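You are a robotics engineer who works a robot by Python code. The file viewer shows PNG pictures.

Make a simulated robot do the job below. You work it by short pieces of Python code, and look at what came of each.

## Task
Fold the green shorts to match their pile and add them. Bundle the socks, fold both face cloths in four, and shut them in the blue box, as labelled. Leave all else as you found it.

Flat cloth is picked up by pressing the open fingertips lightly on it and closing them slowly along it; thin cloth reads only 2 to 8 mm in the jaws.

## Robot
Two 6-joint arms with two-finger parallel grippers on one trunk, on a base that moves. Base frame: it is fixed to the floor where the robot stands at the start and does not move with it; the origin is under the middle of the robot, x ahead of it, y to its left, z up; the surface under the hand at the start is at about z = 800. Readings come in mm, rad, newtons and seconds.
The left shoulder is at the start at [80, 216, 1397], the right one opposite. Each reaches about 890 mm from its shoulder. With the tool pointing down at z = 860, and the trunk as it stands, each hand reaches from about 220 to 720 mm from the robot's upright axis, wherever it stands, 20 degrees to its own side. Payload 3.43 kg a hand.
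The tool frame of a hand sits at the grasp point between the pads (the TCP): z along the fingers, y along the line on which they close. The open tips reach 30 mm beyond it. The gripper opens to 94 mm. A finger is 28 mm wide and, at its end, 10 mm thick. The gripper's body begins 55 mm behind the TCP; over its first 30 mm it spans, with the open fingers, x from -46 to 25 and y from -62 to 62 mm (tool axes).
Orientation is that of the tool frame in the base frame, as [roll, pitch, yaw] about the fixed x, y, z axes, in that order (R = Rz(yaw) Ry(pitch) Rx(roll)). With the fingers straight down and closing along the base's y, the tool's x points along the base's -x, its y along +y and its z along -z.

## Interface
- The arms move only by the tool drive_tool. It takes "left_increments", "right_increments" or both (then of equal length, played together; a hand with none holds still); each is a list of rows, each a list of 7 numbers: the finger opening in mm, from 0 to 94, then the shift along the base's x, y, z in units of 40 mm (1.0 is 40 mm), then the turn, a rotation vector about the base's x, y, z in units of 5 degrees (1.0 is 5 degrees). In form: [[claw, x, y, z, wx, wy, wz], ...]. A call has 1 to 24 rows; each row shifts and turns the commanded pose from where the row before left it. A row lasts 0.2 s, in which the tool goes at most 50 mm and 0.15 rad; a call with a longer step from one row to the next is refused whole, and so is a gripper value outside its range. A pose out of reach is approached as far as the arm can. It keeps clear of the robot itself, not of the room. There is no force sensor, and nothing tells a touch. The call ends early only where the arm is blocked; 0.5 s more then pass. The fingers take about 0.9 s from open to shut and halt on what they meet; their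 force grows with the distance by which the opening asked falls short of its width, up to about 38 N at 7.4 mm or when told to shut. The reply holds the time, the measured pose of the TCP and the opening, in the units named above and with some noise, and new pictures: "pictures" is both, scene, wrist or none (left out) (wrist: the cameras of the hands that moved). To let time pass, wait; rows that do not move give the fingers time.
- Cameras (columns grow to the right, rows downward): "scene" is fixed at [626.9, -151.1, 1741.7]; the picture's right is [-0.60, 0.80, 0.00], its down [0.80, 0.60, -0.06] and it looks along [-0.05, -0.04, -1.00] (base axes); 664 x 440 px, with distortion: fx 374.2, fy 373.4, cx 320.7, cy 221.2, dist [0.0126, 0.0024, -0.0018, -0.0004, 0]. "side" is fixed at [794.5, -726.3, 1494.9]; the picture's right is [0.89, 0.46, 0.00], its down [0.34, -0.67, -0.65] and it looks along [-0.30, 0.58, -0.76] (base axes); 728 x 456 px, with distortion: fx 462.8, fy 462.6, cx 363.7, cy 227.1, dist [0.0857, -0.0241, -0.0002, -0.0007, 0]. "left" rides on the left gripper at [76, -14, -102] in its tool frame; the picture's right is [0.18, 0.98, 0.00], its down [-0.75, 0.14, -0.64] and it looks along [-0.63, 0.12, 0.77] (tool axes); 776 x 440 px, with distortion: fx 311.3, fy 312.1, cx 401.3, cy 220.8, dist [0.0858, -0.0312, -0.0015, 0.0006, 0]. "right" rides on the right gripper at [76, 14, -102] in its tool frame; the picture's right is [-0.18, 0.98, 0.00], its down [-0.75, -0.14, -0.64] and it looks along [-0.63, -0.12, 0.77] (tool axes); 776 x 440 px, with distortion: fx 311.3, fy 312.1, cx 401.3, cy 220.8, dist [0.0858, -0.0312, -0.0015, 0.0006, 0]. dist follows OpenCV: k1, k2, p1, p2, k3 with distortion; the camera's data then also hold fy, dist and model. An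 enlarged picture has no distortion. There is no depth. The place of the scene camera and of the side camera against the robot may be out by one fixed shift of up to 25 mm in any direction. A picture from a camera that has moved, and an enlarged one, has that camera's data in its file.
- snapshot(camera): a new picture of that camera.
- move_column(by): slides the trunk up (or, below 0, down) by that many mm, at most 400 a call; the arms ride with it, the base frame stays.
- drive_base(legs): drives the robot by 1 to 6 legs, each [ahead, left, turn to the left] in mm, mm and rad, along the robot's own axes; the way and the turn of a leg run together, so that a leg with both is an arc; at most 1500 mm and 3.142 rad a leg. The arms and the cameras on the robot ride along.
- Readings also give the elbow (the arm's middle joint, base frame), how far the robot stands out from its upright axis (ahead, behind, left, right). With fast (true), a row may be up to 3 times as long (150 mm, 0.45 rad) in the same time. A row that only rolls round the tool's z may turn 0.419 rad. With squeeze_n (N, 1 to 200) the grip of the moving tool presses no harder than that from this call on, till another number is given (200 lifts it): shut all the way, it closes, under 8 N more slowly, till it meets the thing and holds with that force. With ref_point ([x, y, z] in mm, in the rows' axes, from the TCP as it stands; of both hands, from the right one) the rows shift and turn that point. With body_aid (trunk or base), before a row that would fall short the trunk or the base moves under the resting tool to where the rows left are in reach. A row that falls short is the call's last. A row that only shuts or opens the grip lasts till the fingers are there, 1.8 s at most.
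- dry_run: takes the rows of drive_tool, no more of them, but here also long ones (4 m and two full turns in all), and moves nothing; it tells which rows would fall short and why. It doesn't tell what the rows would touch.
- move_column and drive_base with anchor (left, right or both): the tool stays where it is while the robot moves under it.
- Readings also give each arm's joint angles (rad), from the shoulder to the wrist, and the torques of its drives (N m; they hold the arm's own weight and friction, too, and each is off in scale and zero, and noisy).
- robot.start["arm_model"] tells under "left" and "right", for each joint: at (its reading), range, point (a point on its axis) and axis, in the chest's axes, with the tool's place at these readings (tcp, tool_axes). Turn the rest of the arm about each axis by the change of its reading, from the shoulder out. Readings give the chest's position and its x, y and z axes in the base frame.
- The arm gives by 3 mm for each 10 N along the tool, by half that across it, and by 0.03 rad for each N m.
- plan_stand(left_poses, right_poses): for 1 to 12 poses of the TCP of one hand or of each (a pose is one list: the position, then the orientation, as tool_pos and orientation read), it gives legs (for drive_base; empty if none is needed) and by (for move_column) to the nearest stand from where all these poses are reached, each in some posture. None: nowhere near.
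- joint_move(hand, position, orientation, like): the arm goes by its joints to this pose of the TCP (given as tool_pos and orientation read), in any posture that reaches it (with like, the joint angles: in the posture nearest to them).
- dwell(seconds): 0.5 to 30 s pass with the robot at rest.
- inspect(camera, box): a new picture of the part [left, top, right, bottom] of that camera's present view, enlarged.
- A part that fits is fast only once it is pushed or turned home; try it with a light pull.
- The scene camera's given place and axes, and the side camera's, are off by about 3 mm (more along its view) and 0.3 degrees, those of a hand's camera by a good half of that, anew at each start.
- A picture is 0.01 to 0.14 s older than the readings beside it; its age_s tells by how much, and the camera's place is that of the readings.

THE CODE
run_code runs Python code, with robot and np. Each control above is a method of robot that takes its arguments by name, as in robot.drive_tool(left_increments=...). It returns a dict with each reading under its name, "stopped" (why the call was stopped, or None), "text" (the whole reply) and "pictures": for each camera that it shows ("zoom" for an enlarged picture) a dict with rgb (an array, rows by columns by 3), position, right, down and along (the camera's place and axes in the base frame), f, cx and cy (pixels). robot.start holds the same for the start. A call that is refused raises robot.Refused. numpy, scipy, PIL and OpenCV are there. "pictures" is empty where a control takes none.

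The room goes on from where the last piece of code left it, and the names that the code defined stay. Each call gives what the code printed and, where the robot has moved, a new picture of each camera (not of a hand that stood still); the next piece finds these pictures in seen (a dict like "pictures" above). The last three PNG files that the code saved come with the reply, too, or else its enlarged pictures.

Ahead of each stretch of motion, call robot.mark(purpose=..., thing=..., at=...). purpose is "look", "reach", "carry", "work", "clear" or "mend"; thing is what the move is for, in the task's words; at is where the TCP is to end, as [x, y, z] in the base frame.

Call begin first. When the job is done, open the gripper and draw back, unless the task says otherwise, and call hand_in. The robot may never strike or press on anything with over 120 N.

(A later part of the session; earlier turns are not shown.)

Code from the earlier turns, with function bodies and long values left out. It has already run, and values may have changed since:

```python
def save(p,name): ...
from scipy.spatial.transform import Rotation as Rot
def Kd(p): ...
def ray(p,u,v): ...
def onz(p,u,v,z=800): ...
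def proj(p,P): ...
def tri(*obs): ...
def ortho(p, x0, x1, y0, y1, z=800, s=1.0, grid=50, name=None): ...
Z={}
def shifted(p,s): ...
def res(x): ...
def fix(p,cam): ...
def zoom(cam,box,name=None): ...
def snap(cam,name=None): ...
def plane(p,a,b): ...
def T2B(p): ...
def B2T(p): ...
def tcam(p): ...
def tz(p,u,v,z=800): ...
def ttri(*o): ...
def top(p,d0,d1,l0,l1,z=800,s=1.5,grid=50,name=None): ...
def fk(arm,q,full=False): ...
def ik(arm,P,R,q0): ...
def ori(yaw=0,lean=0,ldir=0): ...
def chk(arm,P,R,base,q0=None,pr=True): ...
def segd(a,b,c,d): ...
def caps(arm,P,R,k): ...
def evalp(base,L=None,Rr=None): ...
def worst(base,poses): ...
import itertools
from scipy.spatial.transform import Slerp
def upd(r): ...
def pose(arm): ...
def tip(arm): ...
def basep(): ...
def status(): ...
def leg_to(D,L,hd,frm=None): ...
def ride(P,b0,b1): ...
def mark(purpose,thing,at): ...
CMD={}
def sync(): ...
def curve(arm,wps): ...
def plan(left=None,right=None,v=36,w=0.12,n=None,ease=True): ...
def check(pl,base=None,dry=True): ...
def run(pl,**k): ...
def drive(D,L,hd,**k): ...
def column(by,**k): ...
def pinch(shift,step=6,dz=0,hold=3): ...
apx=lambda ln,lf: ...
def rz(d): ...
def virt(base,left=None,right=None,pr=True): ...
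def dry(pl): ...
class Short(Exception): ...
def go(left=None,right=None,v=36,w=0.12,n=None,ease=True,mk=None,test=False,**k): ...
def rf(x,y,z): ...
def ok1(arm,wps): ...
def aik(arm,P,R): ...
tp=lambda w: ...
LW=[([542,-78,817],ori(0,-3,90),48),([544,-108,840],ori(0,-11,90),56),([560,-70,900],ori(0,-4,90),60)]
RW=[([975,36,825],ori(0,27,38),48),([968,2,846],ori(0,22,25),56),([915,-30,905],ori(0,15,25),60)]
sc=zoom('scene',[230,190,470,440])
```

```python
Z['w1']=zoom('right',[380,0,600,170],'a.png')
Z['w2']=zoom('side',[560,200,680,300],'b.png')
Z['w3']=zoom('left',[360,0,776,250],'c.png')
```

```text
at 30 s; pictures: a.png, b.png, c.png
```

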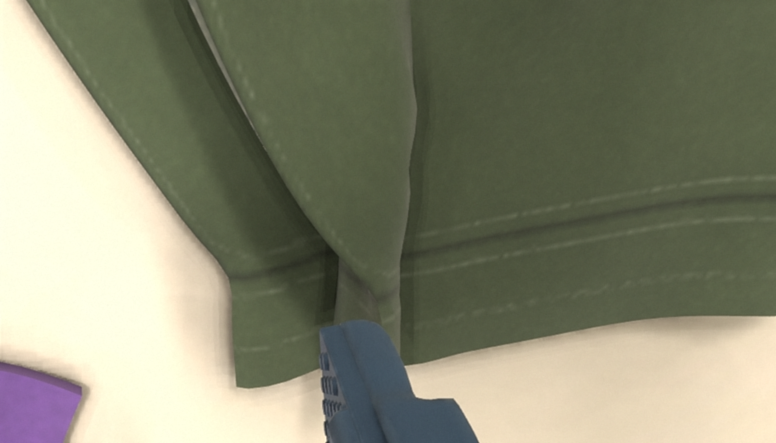

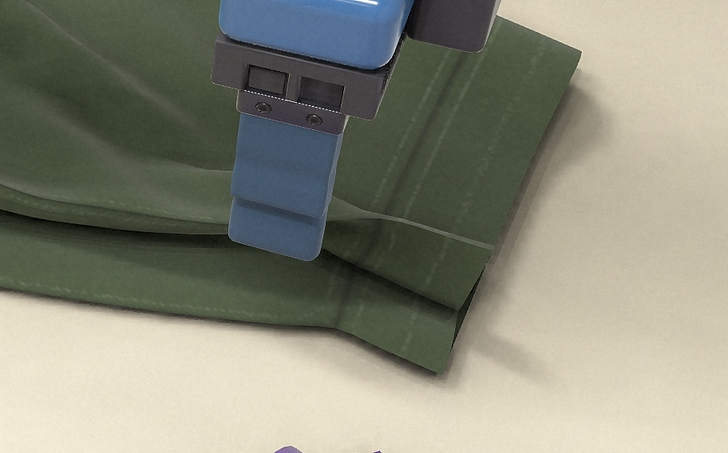

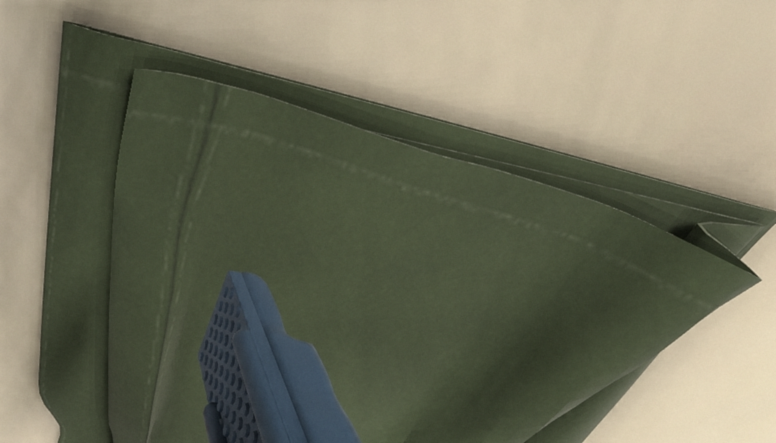

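```python
def low(R,gap=0): return 14*abs(R[2,0])+(gap/2+10)*abs(R[2,1])
Rs_=ori(0,27,15);Rs2=ori(0,24,10);print(low(Rs_),low(Rs2))
LW=[([556,-25,850],ori(0),0),([552,-18,815],ori(0),0),([552,-20,804.5],ori(0),0)]
RW=[([955,55,885],ori(0,27,35),0),([980,76,845],ori(0,30,30),0),([982,72,819],ori(0,30,25),0)]
go(left=LW,right=RW,v=26,mk=('reach','green shorts'));status()
```

```text
7.314309956518379 6.314094362097676
left err [0.4 0.3 0.8] 0.3 deg w 0.0
right err [-0.3 -0.   0.3] 0.3 deg w 0.0
left tip [552.5 -19.8 805.3] dir [ 0. -0. -1.] x [-1.  0. -0.] w 0.0 q [-0.8   0.16  1.51  0.   -1.67  0.06] tq [ 8.52  8.1  -0.09]
right tip [981.6  71.9 819.3] dir [ 0.45  0.21 -0.87] x [-0.89  0.05 -0.45] w 0.0 q [ 0.1   0.7   0.6  -0.14 -0.79  0.71] tq [22.19  7.31  0.5 ]
base [ 224.2 -204.3   42.2 1397.2] clock 32.6
at 33 s; pictures: scene, right, left, side
```

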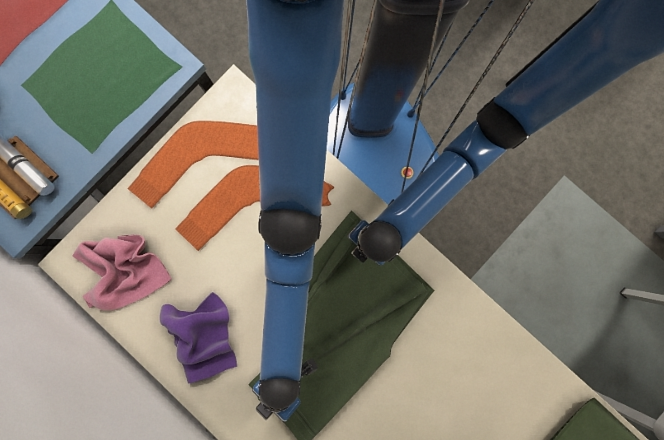

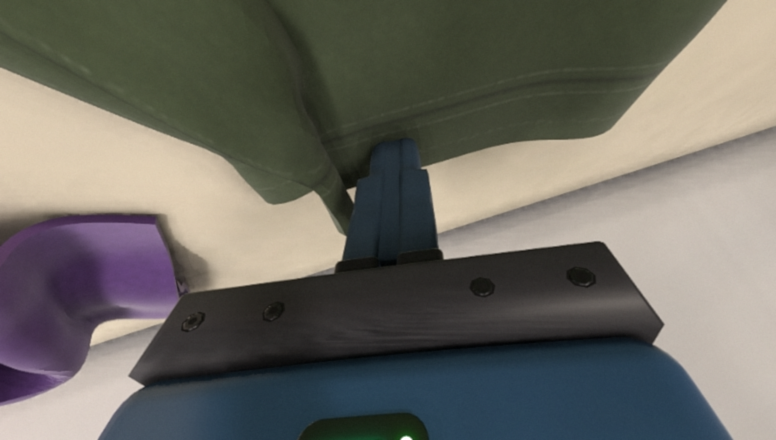

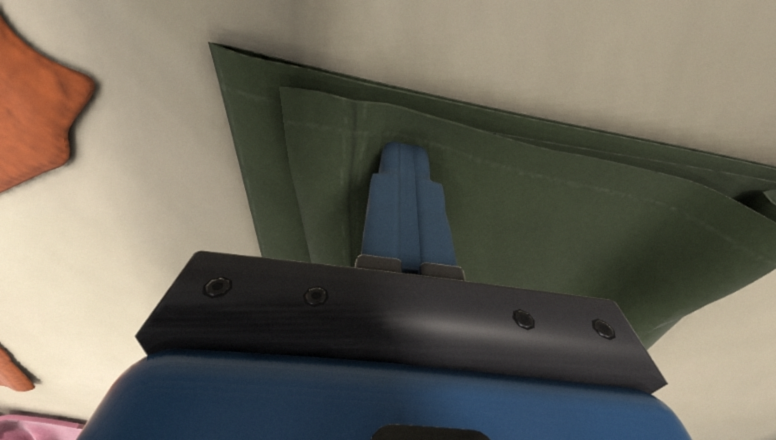

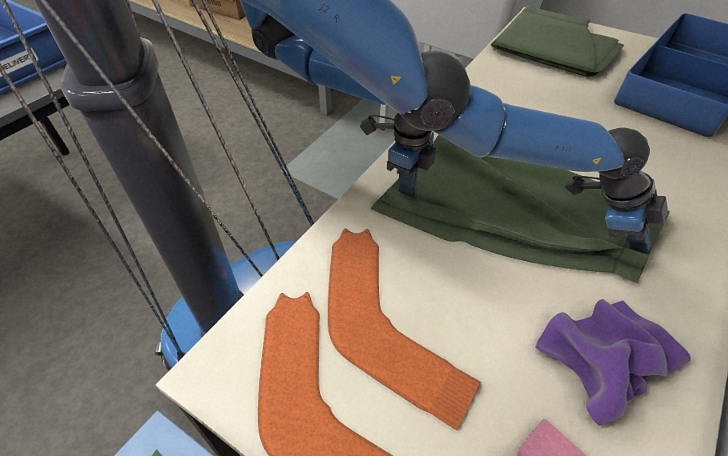

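```python
go(left=[([552,-42,804.5],ori(0)),([552,-64,804.5],ori(0,-2,90))],right=[([982,42,817],ori(0,28,22)),([982,20,813],ori(0,26,18))],v=8,mk=('work','green shorts'));status()
sc=zoom('scene',[230,190,470,440]);top(sc,470,1050,-160,300,z=805,s=1.5,name='a.png');
```

```text
left err [ 0.1 -0.4  0.6] 0.2 deg w 0.0
right err [-0.6  0.4  0.9] 0.1 deg w 0.0
left tip [552.2 -64.4 805.1] dir [ 0.   -0.03 -1.  ] x [-1.  0. -0.] w 0.0 q [-0.89  0.17  1.49  0.04 -1.66  0.16] tq [8.88 6.9  0.05]
right tip [981.4  20.4 813.9] dir [ 0.42  0.14 -0.9 ] x [-0.91  0.03 -0.42] w 0.0 q [ 0.15  0.62  0.75 -0.14 -0.94  0.64] tq [19.99  6.48  0.28]
base [ 224.  -204.7   42.2 1397.2] clock 34.6
at 35 s; pictures: scene, right, left, side, a.png
```

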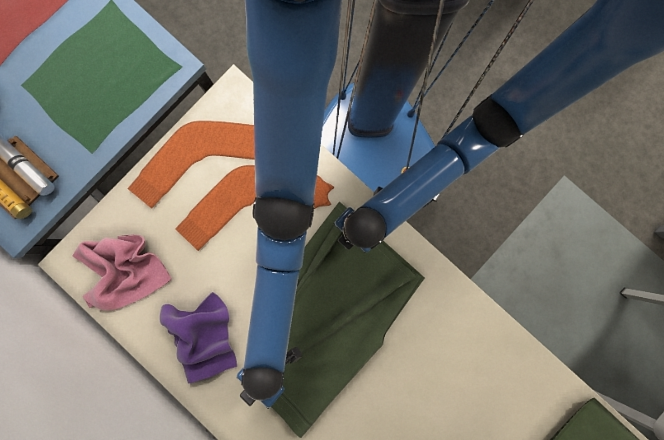

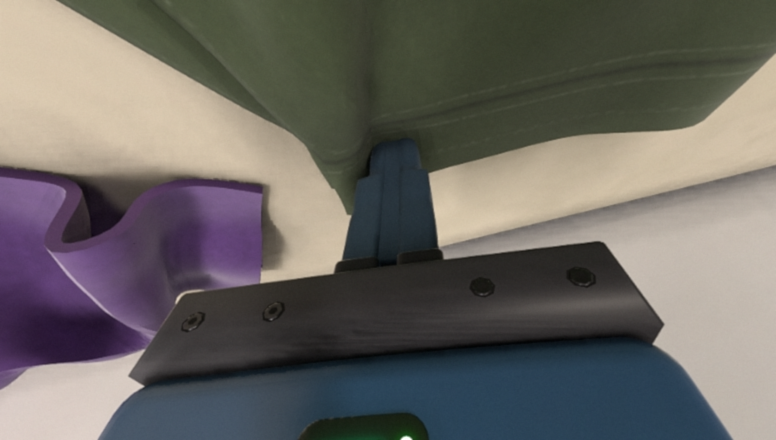

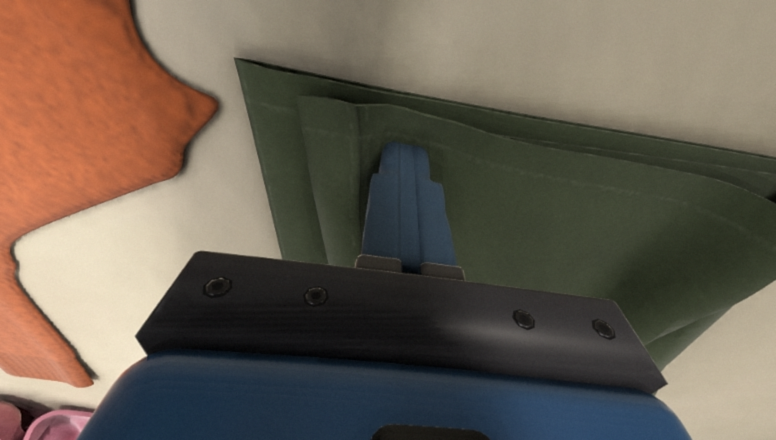

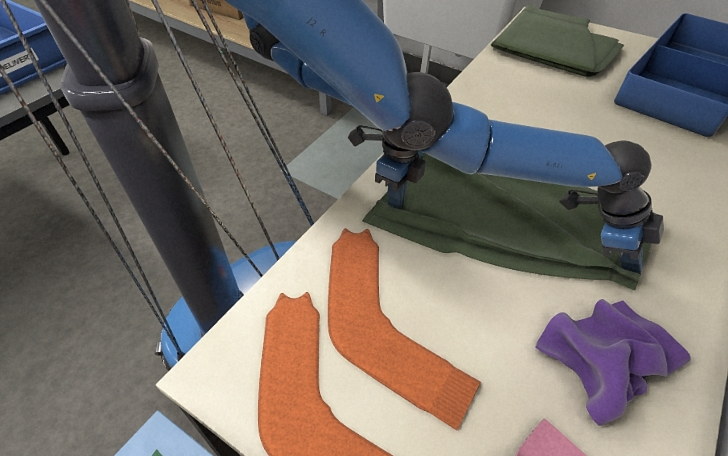

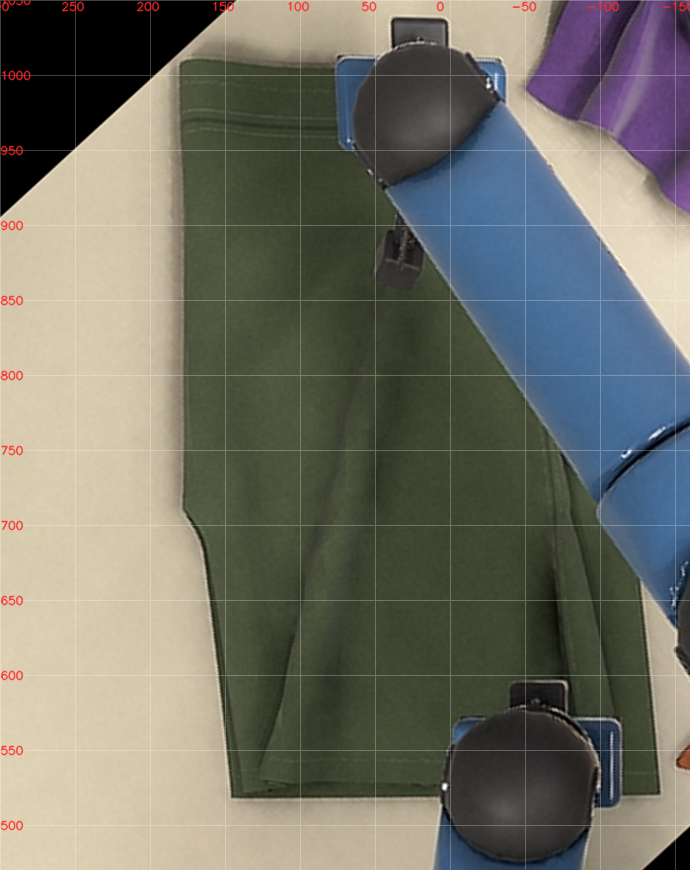

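```python
go(left=[([550,-63,804],ori(0,-2,90)),([468,-30,804],ori(0))],right=[([979,21,812.3],ori(0,26,18)),([897,54,812.3],ori(0,26,18))],v=12,mk=('carry','green shorts'));status()
sc=zoom('scene',[230,160,490,440]);top(sc,400,1000,-160,300,z=805,s=1.5,name='a.png');
```

```text
left err [ 0.8 -1.3  1.1] 0.2 deg w 0.0
right err [ 0.4 -0.3  0.5] 0.2 deg w 0.0
left tip [468.9 -31.3 805.1] dir [ 0.  0. -1.] x [-1.  0. -0.] w 0.0 q [-0.86 -0.07  1.78 -0.   -1.7   0.12] tq [ 4.19  6.69 -0.46]
right tip [897.5  53.6 812.8] dir [ 0.42  0.13 -0.9 ] x [-0.91  0.03 -0.42] w 0.0 q [ 0.    0.43  1.07 -0.2  -1.09  0.79] tq [18.25  6.57  0.2 ]
base [ 224.3 -205.    42.2 1397.2] clock 37.3
at 37 s; pictures: scene, right, left, side, a.png
```

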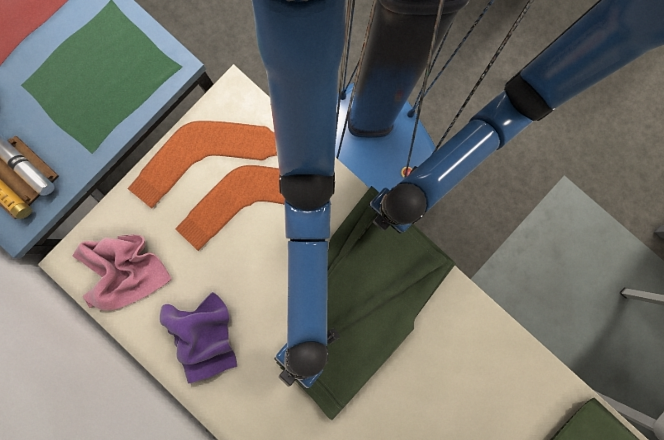

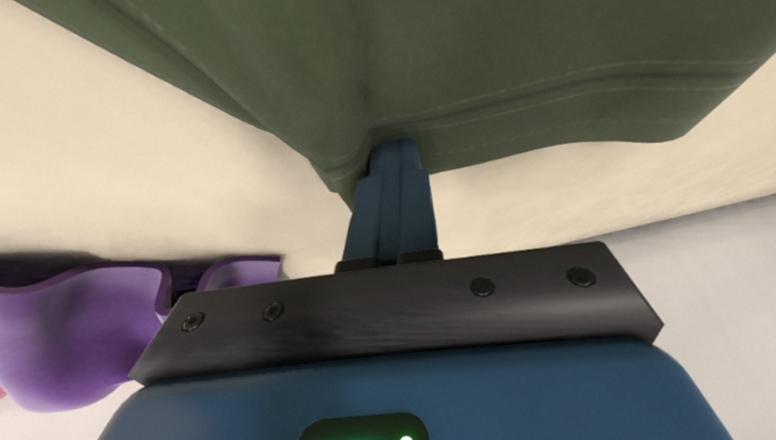

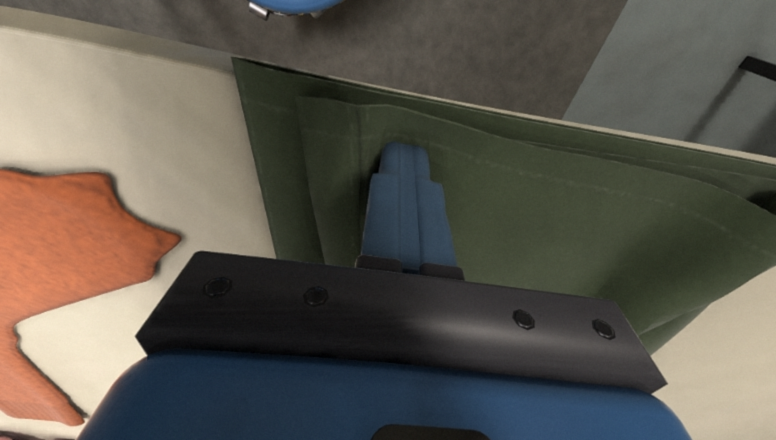

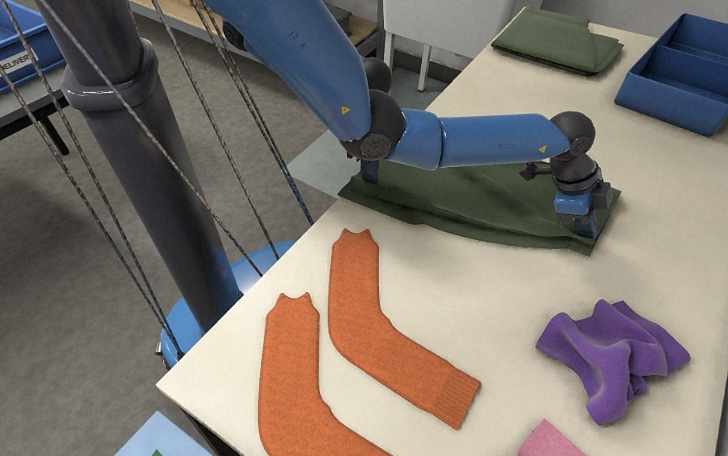

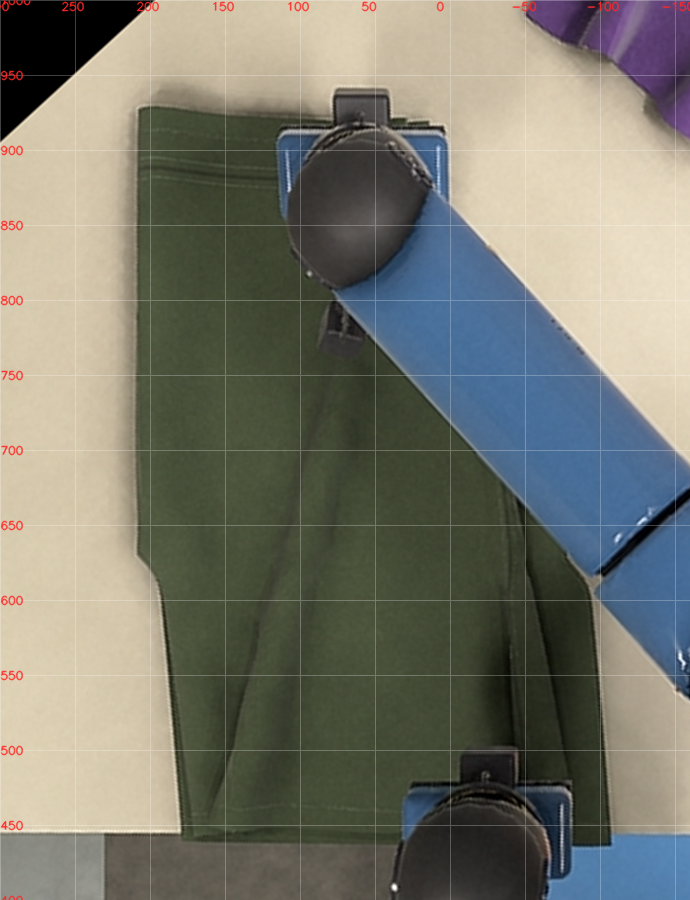

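```python
def zl(L,z,lean,sp=0):
    return (([506,L,z],rotD(-sp)@ori(0,lean,90)),([636,L,z],rotD(sp)@ori(180,lean,90)))
def rotD(a): return Rot.from_euler('y',a,degrees=True).as_matrix()
def tps(seq): return [(tp(a),tp(c)) for a,c in seq]
res_=[]
for hd,cz,Lb in itertools.product((40,50,60,70,80,90),(1350,1400,1450,1500),range(100,650,50)):
  best=None
  for l0,l1,l2 in itertools.product((50,70),(20,45),(10,30)):
    seq=[zl(860,1290,l0),zl(620,1060,l1),zl(835,845,l2)]
    w,m=worst((224,Lb,hd,cz),tps(seq));m2=dict(m);m2['clr']+=25;w=min(m2.values())
    if best is None or w>best[0]:best=(w,hd,cz,Lb,(l0,l1,l2),m)
  res_.append(best)
for r in sorted(res_,key=lambda r:-r[0])[:14]:print(r)
```

```text
(5, 60, 1350, 200, (50, 45, 30), {'lreach': 58, 'lq6': 5, 'laz': 7, 'lelb': 200, 'rreach': 24, 'rq6': 53, 'raz': 141, 'relb': 124, 'clr': -9})
(1, 60, 1500, 300, (50, 20, 30), {'lreach': 16, 'lq6': 4, 'laz': 1, 'lelb': 200, 'rreach': 15, 'rq6': 31, 'raz': 153, 'relb': 259, 'clr': -16})
(0, 60, 1400, 200, (50, 45, 30), {'lreach': 33, 'lq6': 23, 'laz': 7, 'lelb': 200, 'rreach': 0, 'rq6': 81, 'raz': 141, 'relb': 165, 'clr': -12})
(-2, 50, 1400, 250, (50, 45, 30), {'lreach': 90, 'lq6': -2, 'laz': 9, 'lelb': 200, 'rreach': 6, 'rq6': 77, 'raz': 110, 'relb': 164, 'clr': -13})
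(-3, 70, 1450, 250, (50, 20, 30), {'lreach': -2, 'lq6': 0, 'laz': -3, 'lelb': 200, 'rreach': 42, 'rq6': 1, 'raz': 186, 'relb': 214, 'clr': -12})
(-5, 70, 1350, 150, (50, 45, 30), {'lreach': -5, 'lq6': 32, 'laz': 2, 'lelb': 200, 'rreach': 17, 'rq6': 56, 'raz': 173, 'relb': 126, 'clr': -9})
(-11, 50, 1350, 200, (50, 45, 30), {'lreach': 93, 'lq6': -5, 'laz': 34, 'lelb': 200, 'rreach': -11, 'rq6': 63, 'raz': 105, 'relb': 135, 'clr': -9})
(-12, 60, 1450, 250, (50, 20, 30), {'lreach': 28, 'lq6': -12, 'laz': 23, 'lelb': 200, 'rreach': 11, 'rq6': 8, 'raz': 147, 'relb': 223, 'clr': -11})
(-13, 50, 1500, 300, (50, 20, 30), {'lreach': 45, 'lq6': -5, 'laz': 27, 'lelb': 200, 'rreach': -13, 'rq6': 37, 'raz': 117, 'relb': 265, 'clr': -14})
(-14, 40, 1450, 300, (50, 45, 30), {'lreach': 108, 'lq6': -10, 'laz': 7, 'lelb': 200, 'rreach': -14, 'rq6': 89, 'raz': 83, 'relb': 209, 'clr': -22})
(-14, 50, 1500, 350, (50, 20, 30), {'lreach': 60, 'lq6': -14, 'laz': 1, 'lelb': 200, 'rreach': 20, 'rq6': 30, 'raz': 124, 'relb': 258, 'clr': -19})
(-15, 60, 1350, 250, (50, 45, 10), {'lreach': 56, 'lq6': -8, 'laz': -15, 'lelb': 200, 'rreach': 13, 'rq6': 40, 'raz': 138, 'relb': 115, 'clr': -11})
(-15, 60, 1400, 250, (50, 45, 10), {'lreach': 33, 'lq6': 8, 'laz': -15, 'lelb': 200, 'rreach': -7, 'rq6': 56, 'raz': 138, 'relb': 158, 'clr': -15})
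(-16, 50, 1450, 300, (50, 45, 30), {'lreach': 79, 'lq6': 0, 'laz': -16, 'lelb': 200, 'rreach': 17, 'rq6': 70, 'raz': 117, 'relb': 206, 'clr': -24})
at 37 s; pictures: none, as the robot has not moved
```

```python
res_=[]
for Db,hd,cz,Lb in itertools.product((60,120,180,224),(10,20,30,40,50,60,70),(1300,1350,1400,1450,1500),range(150,750,50)):
  base=(Db,Lb,hd,cz);ws=[];ls=[]
  for L,z,opts in[(855,1290,(40,55,70)),(620,1060,(15,30,45)),(835,845,(5,20,35))]:
    bb=None
    for l in opts:
        w,m=worst(base,tps([zl(L,z,l)]));m['clr']+=45;w=min(m.values())
        if bb is None or w>bb[0]:bb=(w,l)
    ws.append(bb[0]);ls.append(bb[1])
    if bb[0]<0:break
  res_.append((min(ws),base,ls,ws))
for r in sorted(res_,key=lambda r:-r[0])[:14]:print(r)
```

```text
(7, (224, 200, 60, 1400), [55, 45, 35], [39, 7, 8])
(5, (224, 200, 60, 1350), [70, 45, 35], [39, 5, 34])
(4, (180, 200, 60, 1350), [55, 45, 35], [39, 4, 20])
(3, (224, 250, 60, 1450), [55, 30, 35], [39, 3, 18])
(2, (224, 150, 70, 1300), [55, 45, 35], [39, 2, 21])
(2, (224, 200, 70, 1400), [55, 30, 35], [39, 2, 2])
(1, (224, 150, 60, 1300), [55, 45, 35], [39, 1, 13])
(0, (120, 250, 50, 1350), [70, 45, 35], [35, 0, 1])
(0, (120, 200, 60, 1300), [55, 45, 35], [37, 0, 7])
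(0, (180, 250, 50, 1400), [70, 45, 35], [37, 4, 0])
(0, (180, 150, 60, 1300), [55, 45, 35], [39, 10, 0])
(0, (180, 250, 60, 1450), [55, 30, 35], [38, 3, 0])
(0, (224, 150, 70, 1350), [40, 45, 35], [39, 2, 0])
(-1, (60, 300, 20, 1450), [70, 45], [14, -1])
at 37 s; pictures: none, as the robot has not moved
```

```python
def gl(D,z,lean=-5,sp=0,Ll=175,Lr=45):
    return (([D,Ll,z],Rot.from_euler('x',-sp,degrees=True).as_matrix()@ori(-90,lean,0)),([D,Lr,z],Rot.from_euler('x',sp,degrees=True).as_matrix()@ori(90,lean,0)))
print(gl(900,803,sp=8)[0][1][:,2],zl(600,900,30,8)[0][1][:,2])
def virt2(base,seq,pre=None):
    pre=pre or []
    return virt(base,[s[0] for s in pre+seq],[s[1] for s in pre+seq])
for cz in(1250,1220):
  for sp in(0,6,12):
    base=(224,110,0,cz)
    print(worst(base,tps([gl(900,803,sp=sp)]))[1])
    virt2(base,[gl(850,860,0,sp),gl(900,803,sp=sp)],[(([700,300,860],ori(-45,20,0)),([800,-150,860],ori(45,20,0)))])
```

```text
[-0.08715574 -0.13864351 -0.9864998 ] [ 0.12052744  0.5        -0.8575973 ]
{'lreach': 14, 'lq6': 67, 'laz': 133, 'lelb': 190, 'rreach': 14, 'rq6': 67, 'raz': 133, 'relb': 190, 'clr': -6}
(224, 110, 0, 1250) left hand would fall short: row 2 (row 2: joint 5 at its end (1 is at the shoulder); short by 158.0 mm and 0.681 rad; another posture of the arm reaches the last pose; with body_aid the robot looks for a place from which the rows are in reach)
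{'lreach': 19, 'lq6': 65, 'laz': 141, 'lelb': 179, 'rreach': 19, 'rq6': 65, 'raz': 141, 'relb': 179, 'clr': 15}
(224, 110, 0, 1250) left hand would fall short: row 2 (row 2: joint 5 at its end (1 is at the shoulder); short by 145.0 mm and 0.611 rad; another posture of the arm reaches the last pose; with body_aid the robot looks for a place from which the rows are in reach)
{'lreach': 22, 'lq6': 66, 'laz': 148, 'lelb': 172, 'rreach': 22, 'rq6': 66, 'raz': 148, 'relb': 172, 'clr': 37}
(224, 110, 0, 1250) every row is in reach
{'lreach': 23, 'lq6': 46, 'laz': 133, 'lelb': 157, 'rreach': 23, 'rq6': 46, 'raz': 133, 'relb': 157, 'clr': -6}
(224, 110, 0, 1220) left hand would fall short: row 1, 2, 3 (row 1: joint 5 at its end (1 is at the shoulder); short by 62.0 mm and 0.052 rad; another posture of the arm reaches the last pose; with body_aid the robot looks for a place from which the rows are in reach)
right hand would fall short: row 2 (row 2: joint 5 at its end (1 is at the shoulder); short by 159.0 mm and 0.681 rad; another posture of the arm reaches the last pose; wi
{'lreach': 28, 'lq6': 46, 'laz': 141, 'lelb': 148, 'rreach': 28, 'rq6': 46, 'raz': 141, 'relb': 148, 'clr': 15}
(224, 110, 0, 1220) left hand would fall short: row 1, 2, 3 (row 1: joint 5 at its end (1 is at the shoulder); short by 62.0 mm and 0.052 rad; another posture of the arm reaches the last pose; with body_aid the robot looks for a place from which the rows are in reach)
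right hand would fall short: row 2 (row 2: joint 5 at its end (1 is at the shoulder); short by 145.0 mm and 0.611 rad; another posture of the arm reaches the last pose; wi
{'lreach': 31, 'lq6': 47, 'laz': 148, 'lelb': 141, 'rreach': 31, 'rq6': 47, 'raz': 148, 'relb': 141, 'clr': 37}
(224, 110, 0, 1220) left hand would fall short: row 1, 2 (row 1: joint 5 at its end (1 is at the shoulder); short by 62.0 mm and 0.052 rad; another posture of the arm reaches the last pose; with body_aid the robot looks for a place from which the rows are in reach)
right hand would fall short: row 2 (row 2: joint 5 at its end (1 is at the shoulder); short by 132.0 mm and 0.559 rad; another posture of the arm reaches the last pose; with
at 37 s; pictures: scene, side
```

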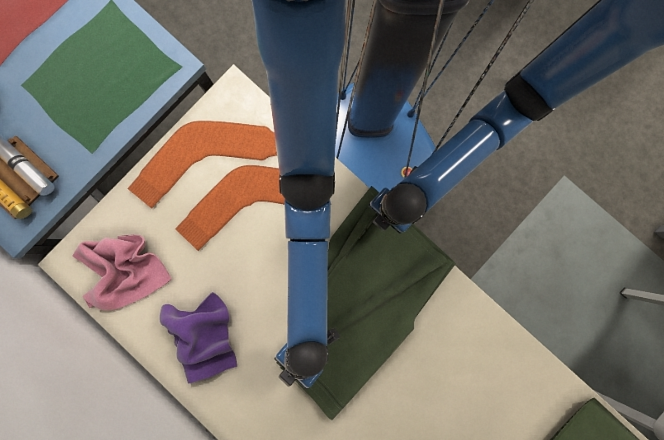

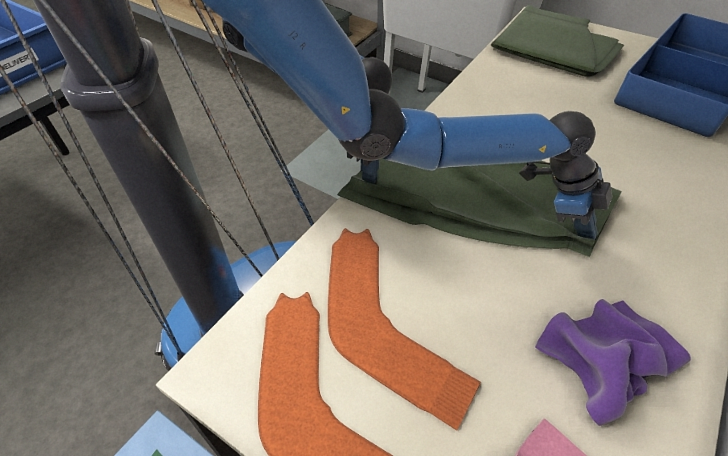

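```python
pre=[(([700,300,860],ori(-45,30,0)),([800,-150,860],ori(45,30,0)))]
for cz,sp in[(1260,0),(1260,5)]:
    base=(224,110,0,cz)
    print(worst(base,tps([gl(902,803,sp=sp),gl(878,803,-12,sp=sp)]))[1])
    virt2(base,[gl(870,860,15,sp),gl(902,803,sp=sp),gl(878,803,-12,sp=sp)],pre)
for base in[(224,200,60,1400),(224,220,60,1420)]:
  for sp in(0,5):
    seq=[zl(780,1000,45,sp),zl(855,1290,55,sp),zl(740,1180,50,sp),zl(620,1060,45,sp),zl(720,1020,42,sp),zl(800,930,38,sp),zl(835,850,35,sp)]
    print(worst(base,tps(seq))[1])
    virt2(base,seq,[(([480,700,900],ori(20,30,60)),([800,500,900],ori(100,30,60)))])
```

```text
{'lreach': 3, 'lq6': 68, 'laz': 133, 'lelb': 207, 'rreach': 3, 'rq6': 68, 'raz': 133, 'relb': 207, 'clr': -6}
(224, 110, 0, 1260) every row is in reach
{'lreach': 7, 'lq6': 62, 'laz': 140, 'lelb': 197, 'rreach': 7, 'rq6': 62, 'raz': 140, 'relb': 197, 'clr': 11}
(224, 110, 0, 1260) every row is in reach
{'lreach': 38, 'lq6': 23, 'laz': 7, 'lelb': 200, 'rreach': 11, 'rq6': 72, 'raz': 143, 'relb': 165, 'clr': -12}
(224, 200, 60, 1400) every row is in reach
{'lreach': 49, 'lq6': 32, 'laz': 8, 'lelb': 200, 'rreach': 6, 'rq6': 70, 'raz': 148, 'relb': 166, 'clr': 4}
(224, 200, 60, 1400) every row is in reach
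{'lreach': 37, 'lq6': 25, 'laz': -1, 'lelb': 200, 'rreach': 16, 'rq6': 75, 'raz': 145, 'relb': 180, 'clr': -14}
(224, 220, 60, 1420) every row is in reach
{'lreach': 47, 'lq6': 35, 'laz': 0, 'lelb': 200, 'rreach': 10, 'rq6': 73, 'raz': 151, 'relb': 181, 'clr': 4}
(224, 220, 60, 1420) every row is in reach
at 37 s; pictures: scene, side
```

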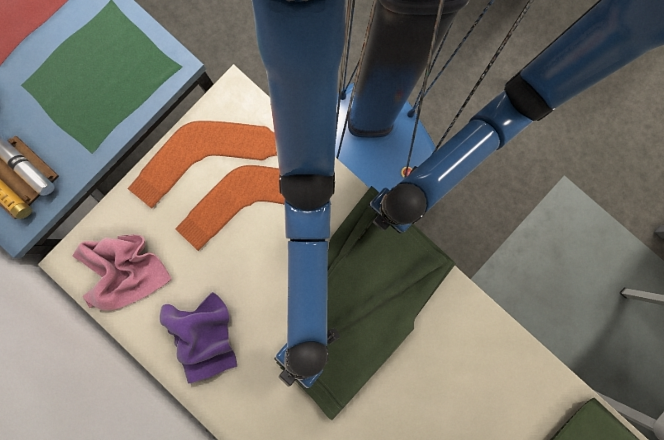

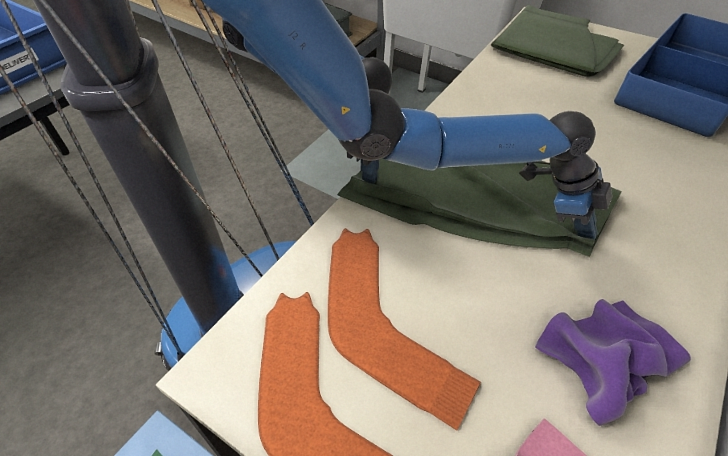

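```python
def rel(w,b_to,dz=0):
    """pose w wanted at stand b_to -> the same arm pose at the present stand"""
    b=basep();return (ride(np.array(w[0],float),b_to,b)+[0,0,dz],rz(b[2]-b_to[2])@w[1])+tuple(w[2:])
B2=(226,110,0);hl,hr=gl(890,852,6,4,Ll=178,Lr=44)
tl=rel(hl+(52,),B2,137);tr=rel(hr+(52,),B2,137);print(tl[0],tr[0])
mid=lambda Ra,Rb,s=.5:Slerp([0,1],Rot.from_matrix([Ra,Rb]))(s).as_matrix()
go(left=[([472,-22,850],None,0),([560,150,935],mid(CMD['left'][1],tl[1],.55),30),tl],right=[([890,58,858],None,0),([830,120,940],mid(CMD['right'][1],tr[1],.55),30),tr],v=42,w=.135,mk=('reach','green shorts'))
mark('reach','green shorts',hl[0]+np.array([0,0,167]))
drive(*B2);status()
```

```text
[670.76769643 291.13213848 989.        ] [760.72982375 191.82042895 989.        ]
left err [ 0.2 -0.   0. ] 0.4 deg w 52.0
right err [0.3 0.  0.1] 0.3 deg w 52.4
left tip [887.5 190.3 988.6] dir [ 0.11 -0.06 -0.99] x [-0.02  1.   -0.07] w 52.0 q [-0.23  0.71  1.22  0.04 -1.81 -1.32] tq [16.78  8.58  0.06]
right tip [890.1  56.4 989.3] dir [ 0.1   0.07 -0.99] x [ 0.02 -1.   -0.07] w 52.4 q [-0.23  0.71  1.22  0.05 -1.81 -1.32] tq [23.48  7.53  0.12]
base [ 225.2  112.1    0.9 1397.1] clock 45.4
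at 45 s; pictures: scene, right, left, side
```

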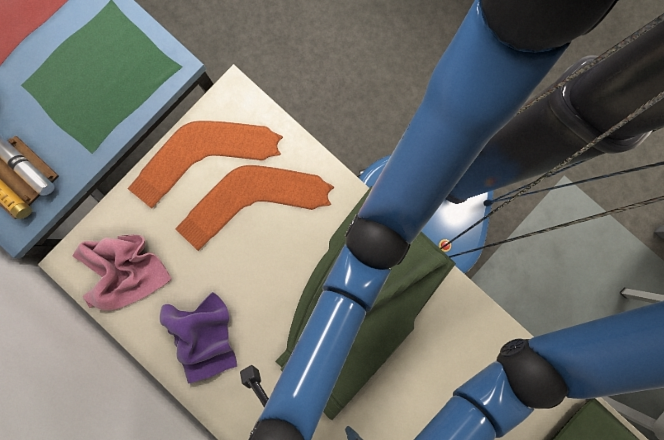

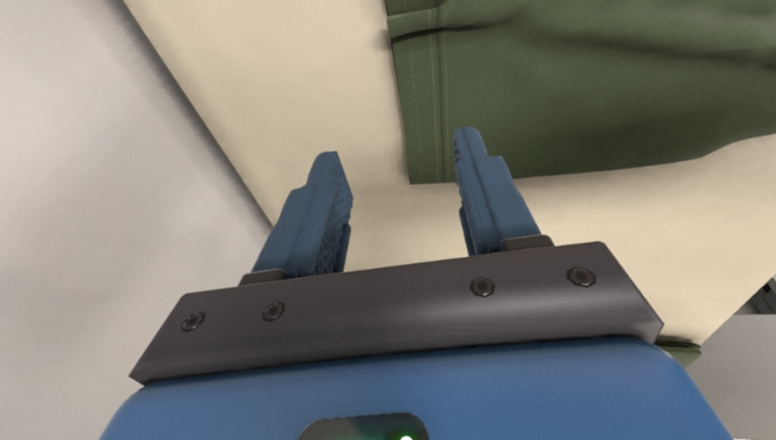

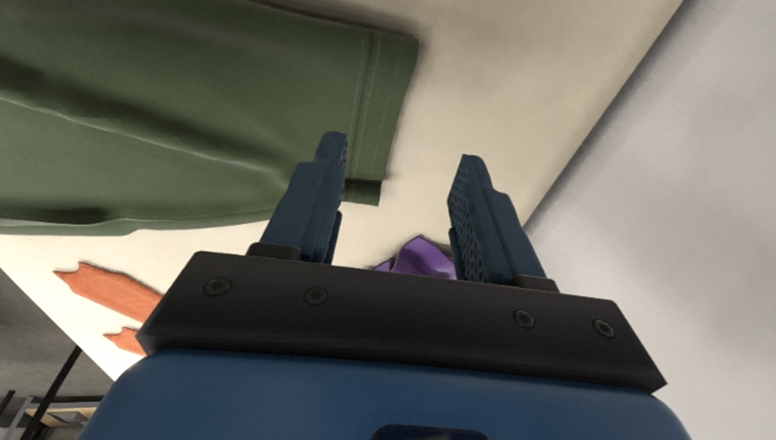

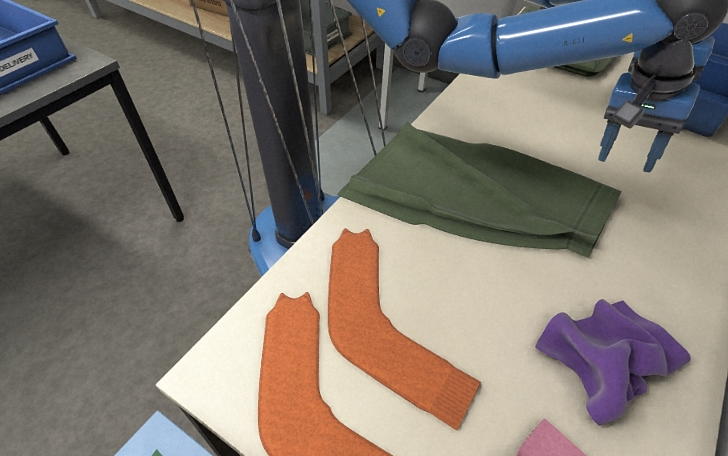

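```python
lA=snap('left');rA=snap('right');sA=zoom('side',[520,170,640,270],'c.png')
mark('reach','green shorts',CMD['left'][0]+[0,0,-140])
column(-140);status()
lB=snap('left');rB=snap('right')
top(lB,820,980,0,240,z=806,s=3,grid=20,name='a.png');top(rB,820,980,-20,220,z=806,s=3,grid=20,name='b.png');
```

```text
left tip [887.  189.2 849.7] dir [ 0.11 -0.06 -0.99] x [-0.02  1.   -0.07] w 52.0 q [-0.23  0.71  1.23  0.04 -1.81 -1.32] tq [16.15  8.32  0.17]
right tip [890.   55.9 850.6] dir [ 0.11  0.07 -0.99] x [ 0.01 -1.   -0.07] w 52.4 q [-0.23  0.71  1.22  0.05 -1.81 -1.32] tq [21.94  7.24  0.14]
base [ 224.7  111.2    0.9 1256.8] clock 47.7
at 48 s; pictures: scene, right, left, side, c.png, a.png, b.png
```

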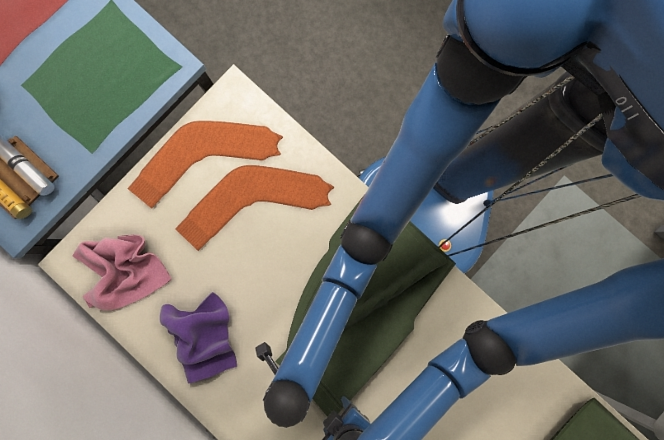

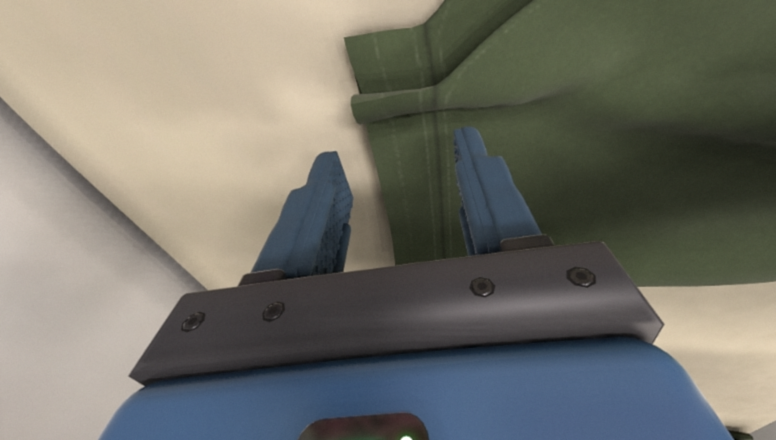

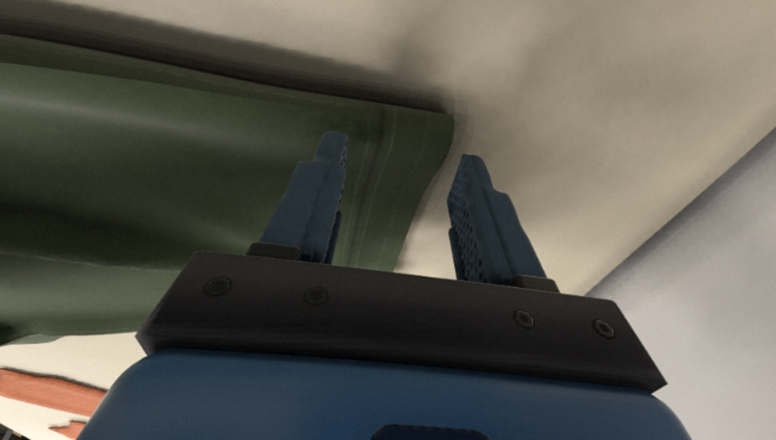

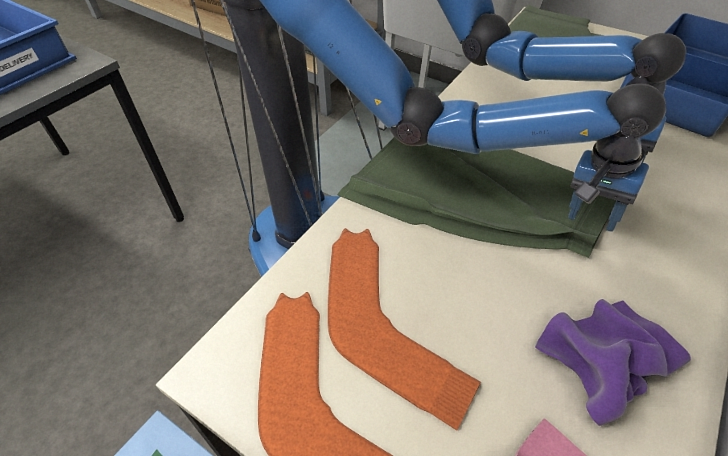

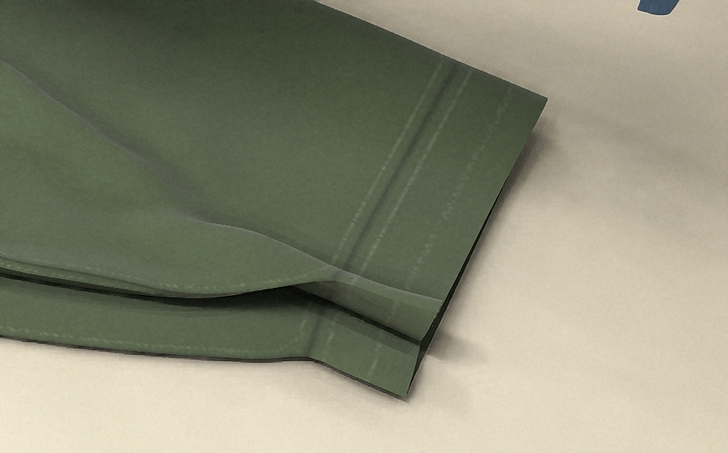

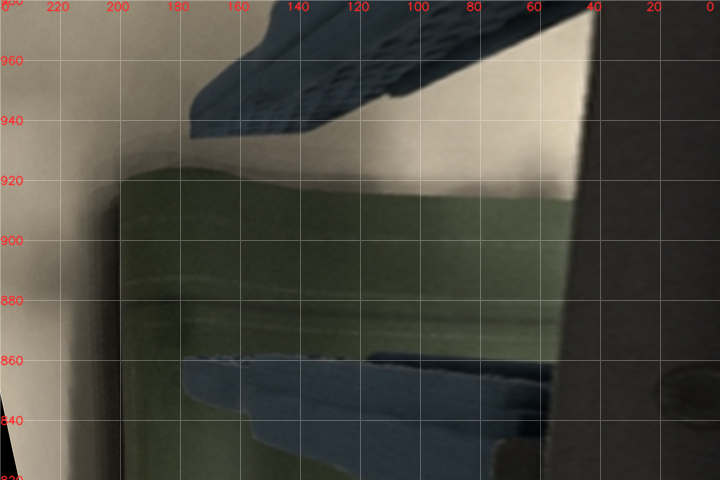

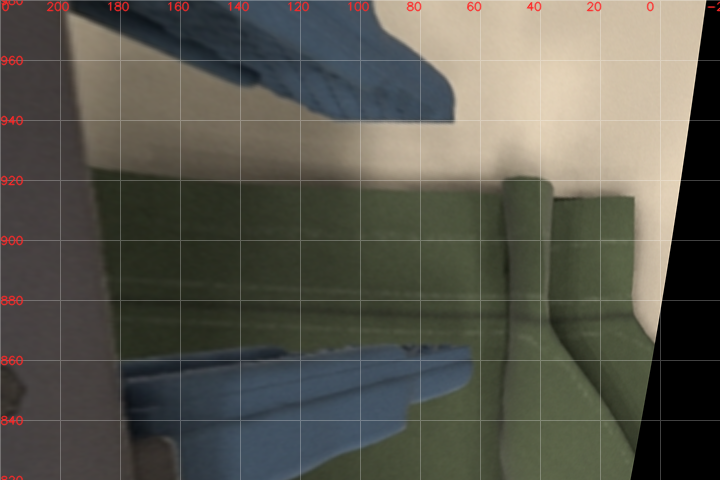

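```python
gL=lambda D,z,lean,L=180:gl(D,z,lean,3,Ll=L)[0]
gR=lambda D,z,lean,L=40:gl(D,z,lean,3,Lr=L)[1]
go(left=[gL(897,826,-2)+(52,),gL(897,802,-4.5)+(52,)],right=[gR(915,832,5,70)+(52,),gR(921,813,5,68)+(52,)],v=16,mk=('reach','green shorts'))
go(right=[gR(921,811,5,42),gR(921,808.5,5,24)],v=9,mk=('work','green shorts'));status()
zoom('side',[520,170,640,270],'c.png');
```

```text
left err [0.5 0.3 1.9] 0.3 deg w 52.0
right err [-0.8  0.3 -0.6] 0.1 deg w 52.4
right err [-0.8  0.7  1. ] 0.2 deg w 52.4
left tip [897.1 179.9 804. ] dir [-0.08 -0.05 -1.  ] x [-0.    1.   -0.05] w 52.0 q [-0.23  0.93  0.65  0.07 -1.66 -1.35] tq [16.41  6.67 -0.12]
right tip [920.1  24.8 809.5] dir [ 0.09  0.06 -0.99] x [-0.   -1.   -0.06] w 52.4 q [-0.18  0.79  0.94  0.04 -1.64 -1.37] tq [21.46  6.03  0.04]
base [ 223.9  111.5    0.9 1256.8] clock 51.0
at 51 s; pictures: scene, right, left, side, c.png
```

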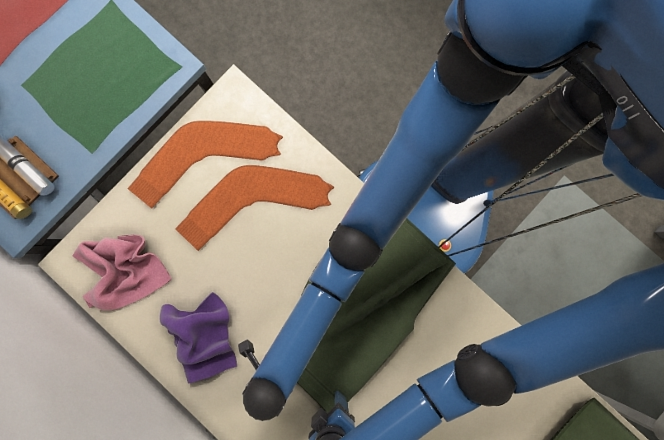

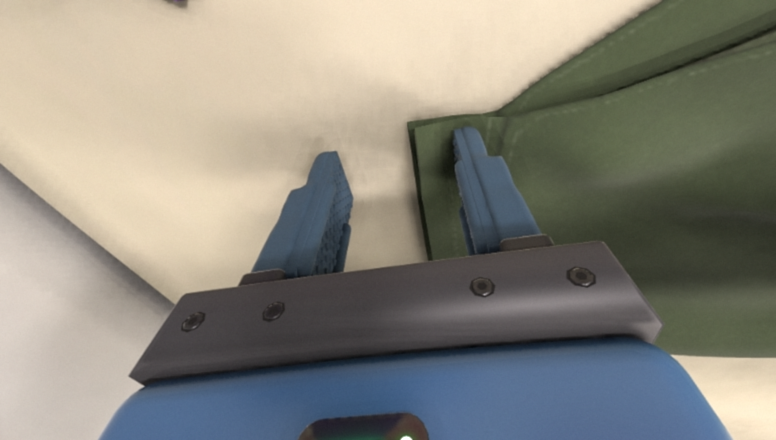

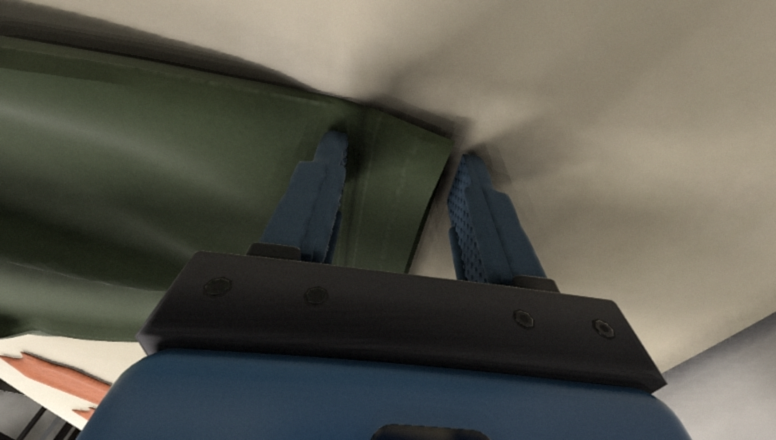

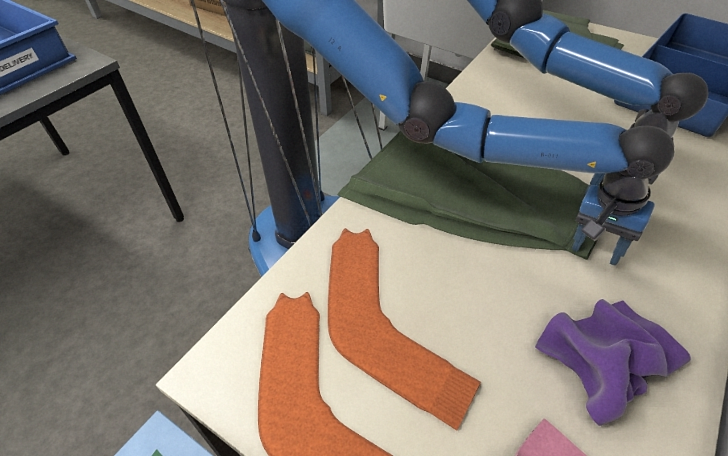

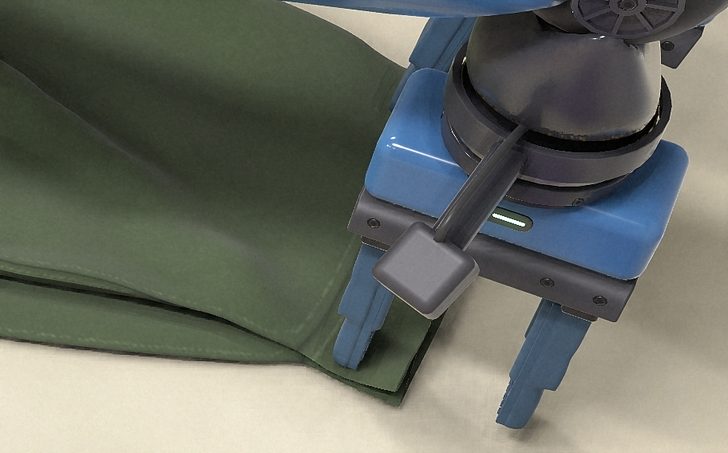

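```python
go(right=[gR(915,817,3,27),gR(896,813,-3,35),gR(891,802,-4.5,36)],v=12,mk=('reach','green shorts'))
def rows_from(seq):
    """seq: arm -> list of (tip,R,claw), one per row"""
    pl={}
    for a,ws in seq.items():
        P=[CMD[a][0]];R=[CMD[a][1]];rows=[]
        for t,Rr_,c in ws:
            Pn=np.array(t,float)-30*Rr_[:,2]
            rows.append([float(round(c,2))]+list(map(float,T2B(Pn-P[-1])/40))+list(map(float,np.degrees(T2B(Rot.from_matrix(Rr_@R[-1].T).as_rotvec()))/5)))
            P.append(Pn);R.append(Rr_)
        pl[a]=dict(rows=rows,P=np.array(P),R=np.array(R))
    return pl
gs=[46,40,34,28,22,16,10,0,0,0]
def ln(g): return -min(10,np.degrees(np.arcsin(5.0/(max(g,12)+10))))
pl=rows_from({'left':[gL(897-(52-max(g,12))/2,802,ln(g))+(g,) for g in gs],'right':[gR(891-(52-max(g,12))/2,802,ln(g),36)+(g,) for g in gs]})
ok,t=dry(pl);print(t[:300])
if ok:
    mark('work','green shorts',pl['left']['P'][-1]);run(pl);status()
    zoom('left',[280,60,540,280],'a.png');zoom('right',[270,70,530,290],'b.png');zoom('side',[520,170,640,270],'c.png');
```

```text
right err [-0.2 -0.4  1.8] 0.2 deg w 52.4
every row is in reach
left err [ 0.1 -0.9  3.5] 0.1 deg w 5.2
right err [-0.2  0.8  3.1] 0.4 deg w 11.2
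left tip [877.2 179.1 805.5] dir [-0.17 -0.05 -0.98] x [ 0.    1.   -0.05] w 5.2 q [-0.23  0.94  0.63  0.09 -1.73 -1.35] tq [14.88  5.79 -0.28]
right tip [871.   36.9 805.1] dir [-0.17  0.06 -0.98] x [-0.   -1.   -0.06] w 11.2 q [-0.19  0.85  0.8   0.09 -1.81 -1.35] tq [19.45  5.33 -0.17]
base [ 223.3  111.1    0.9 1256.8] clock 55.6
at 56 s; pictures: scene, right, left, side, a.png, b.png, c.png
```

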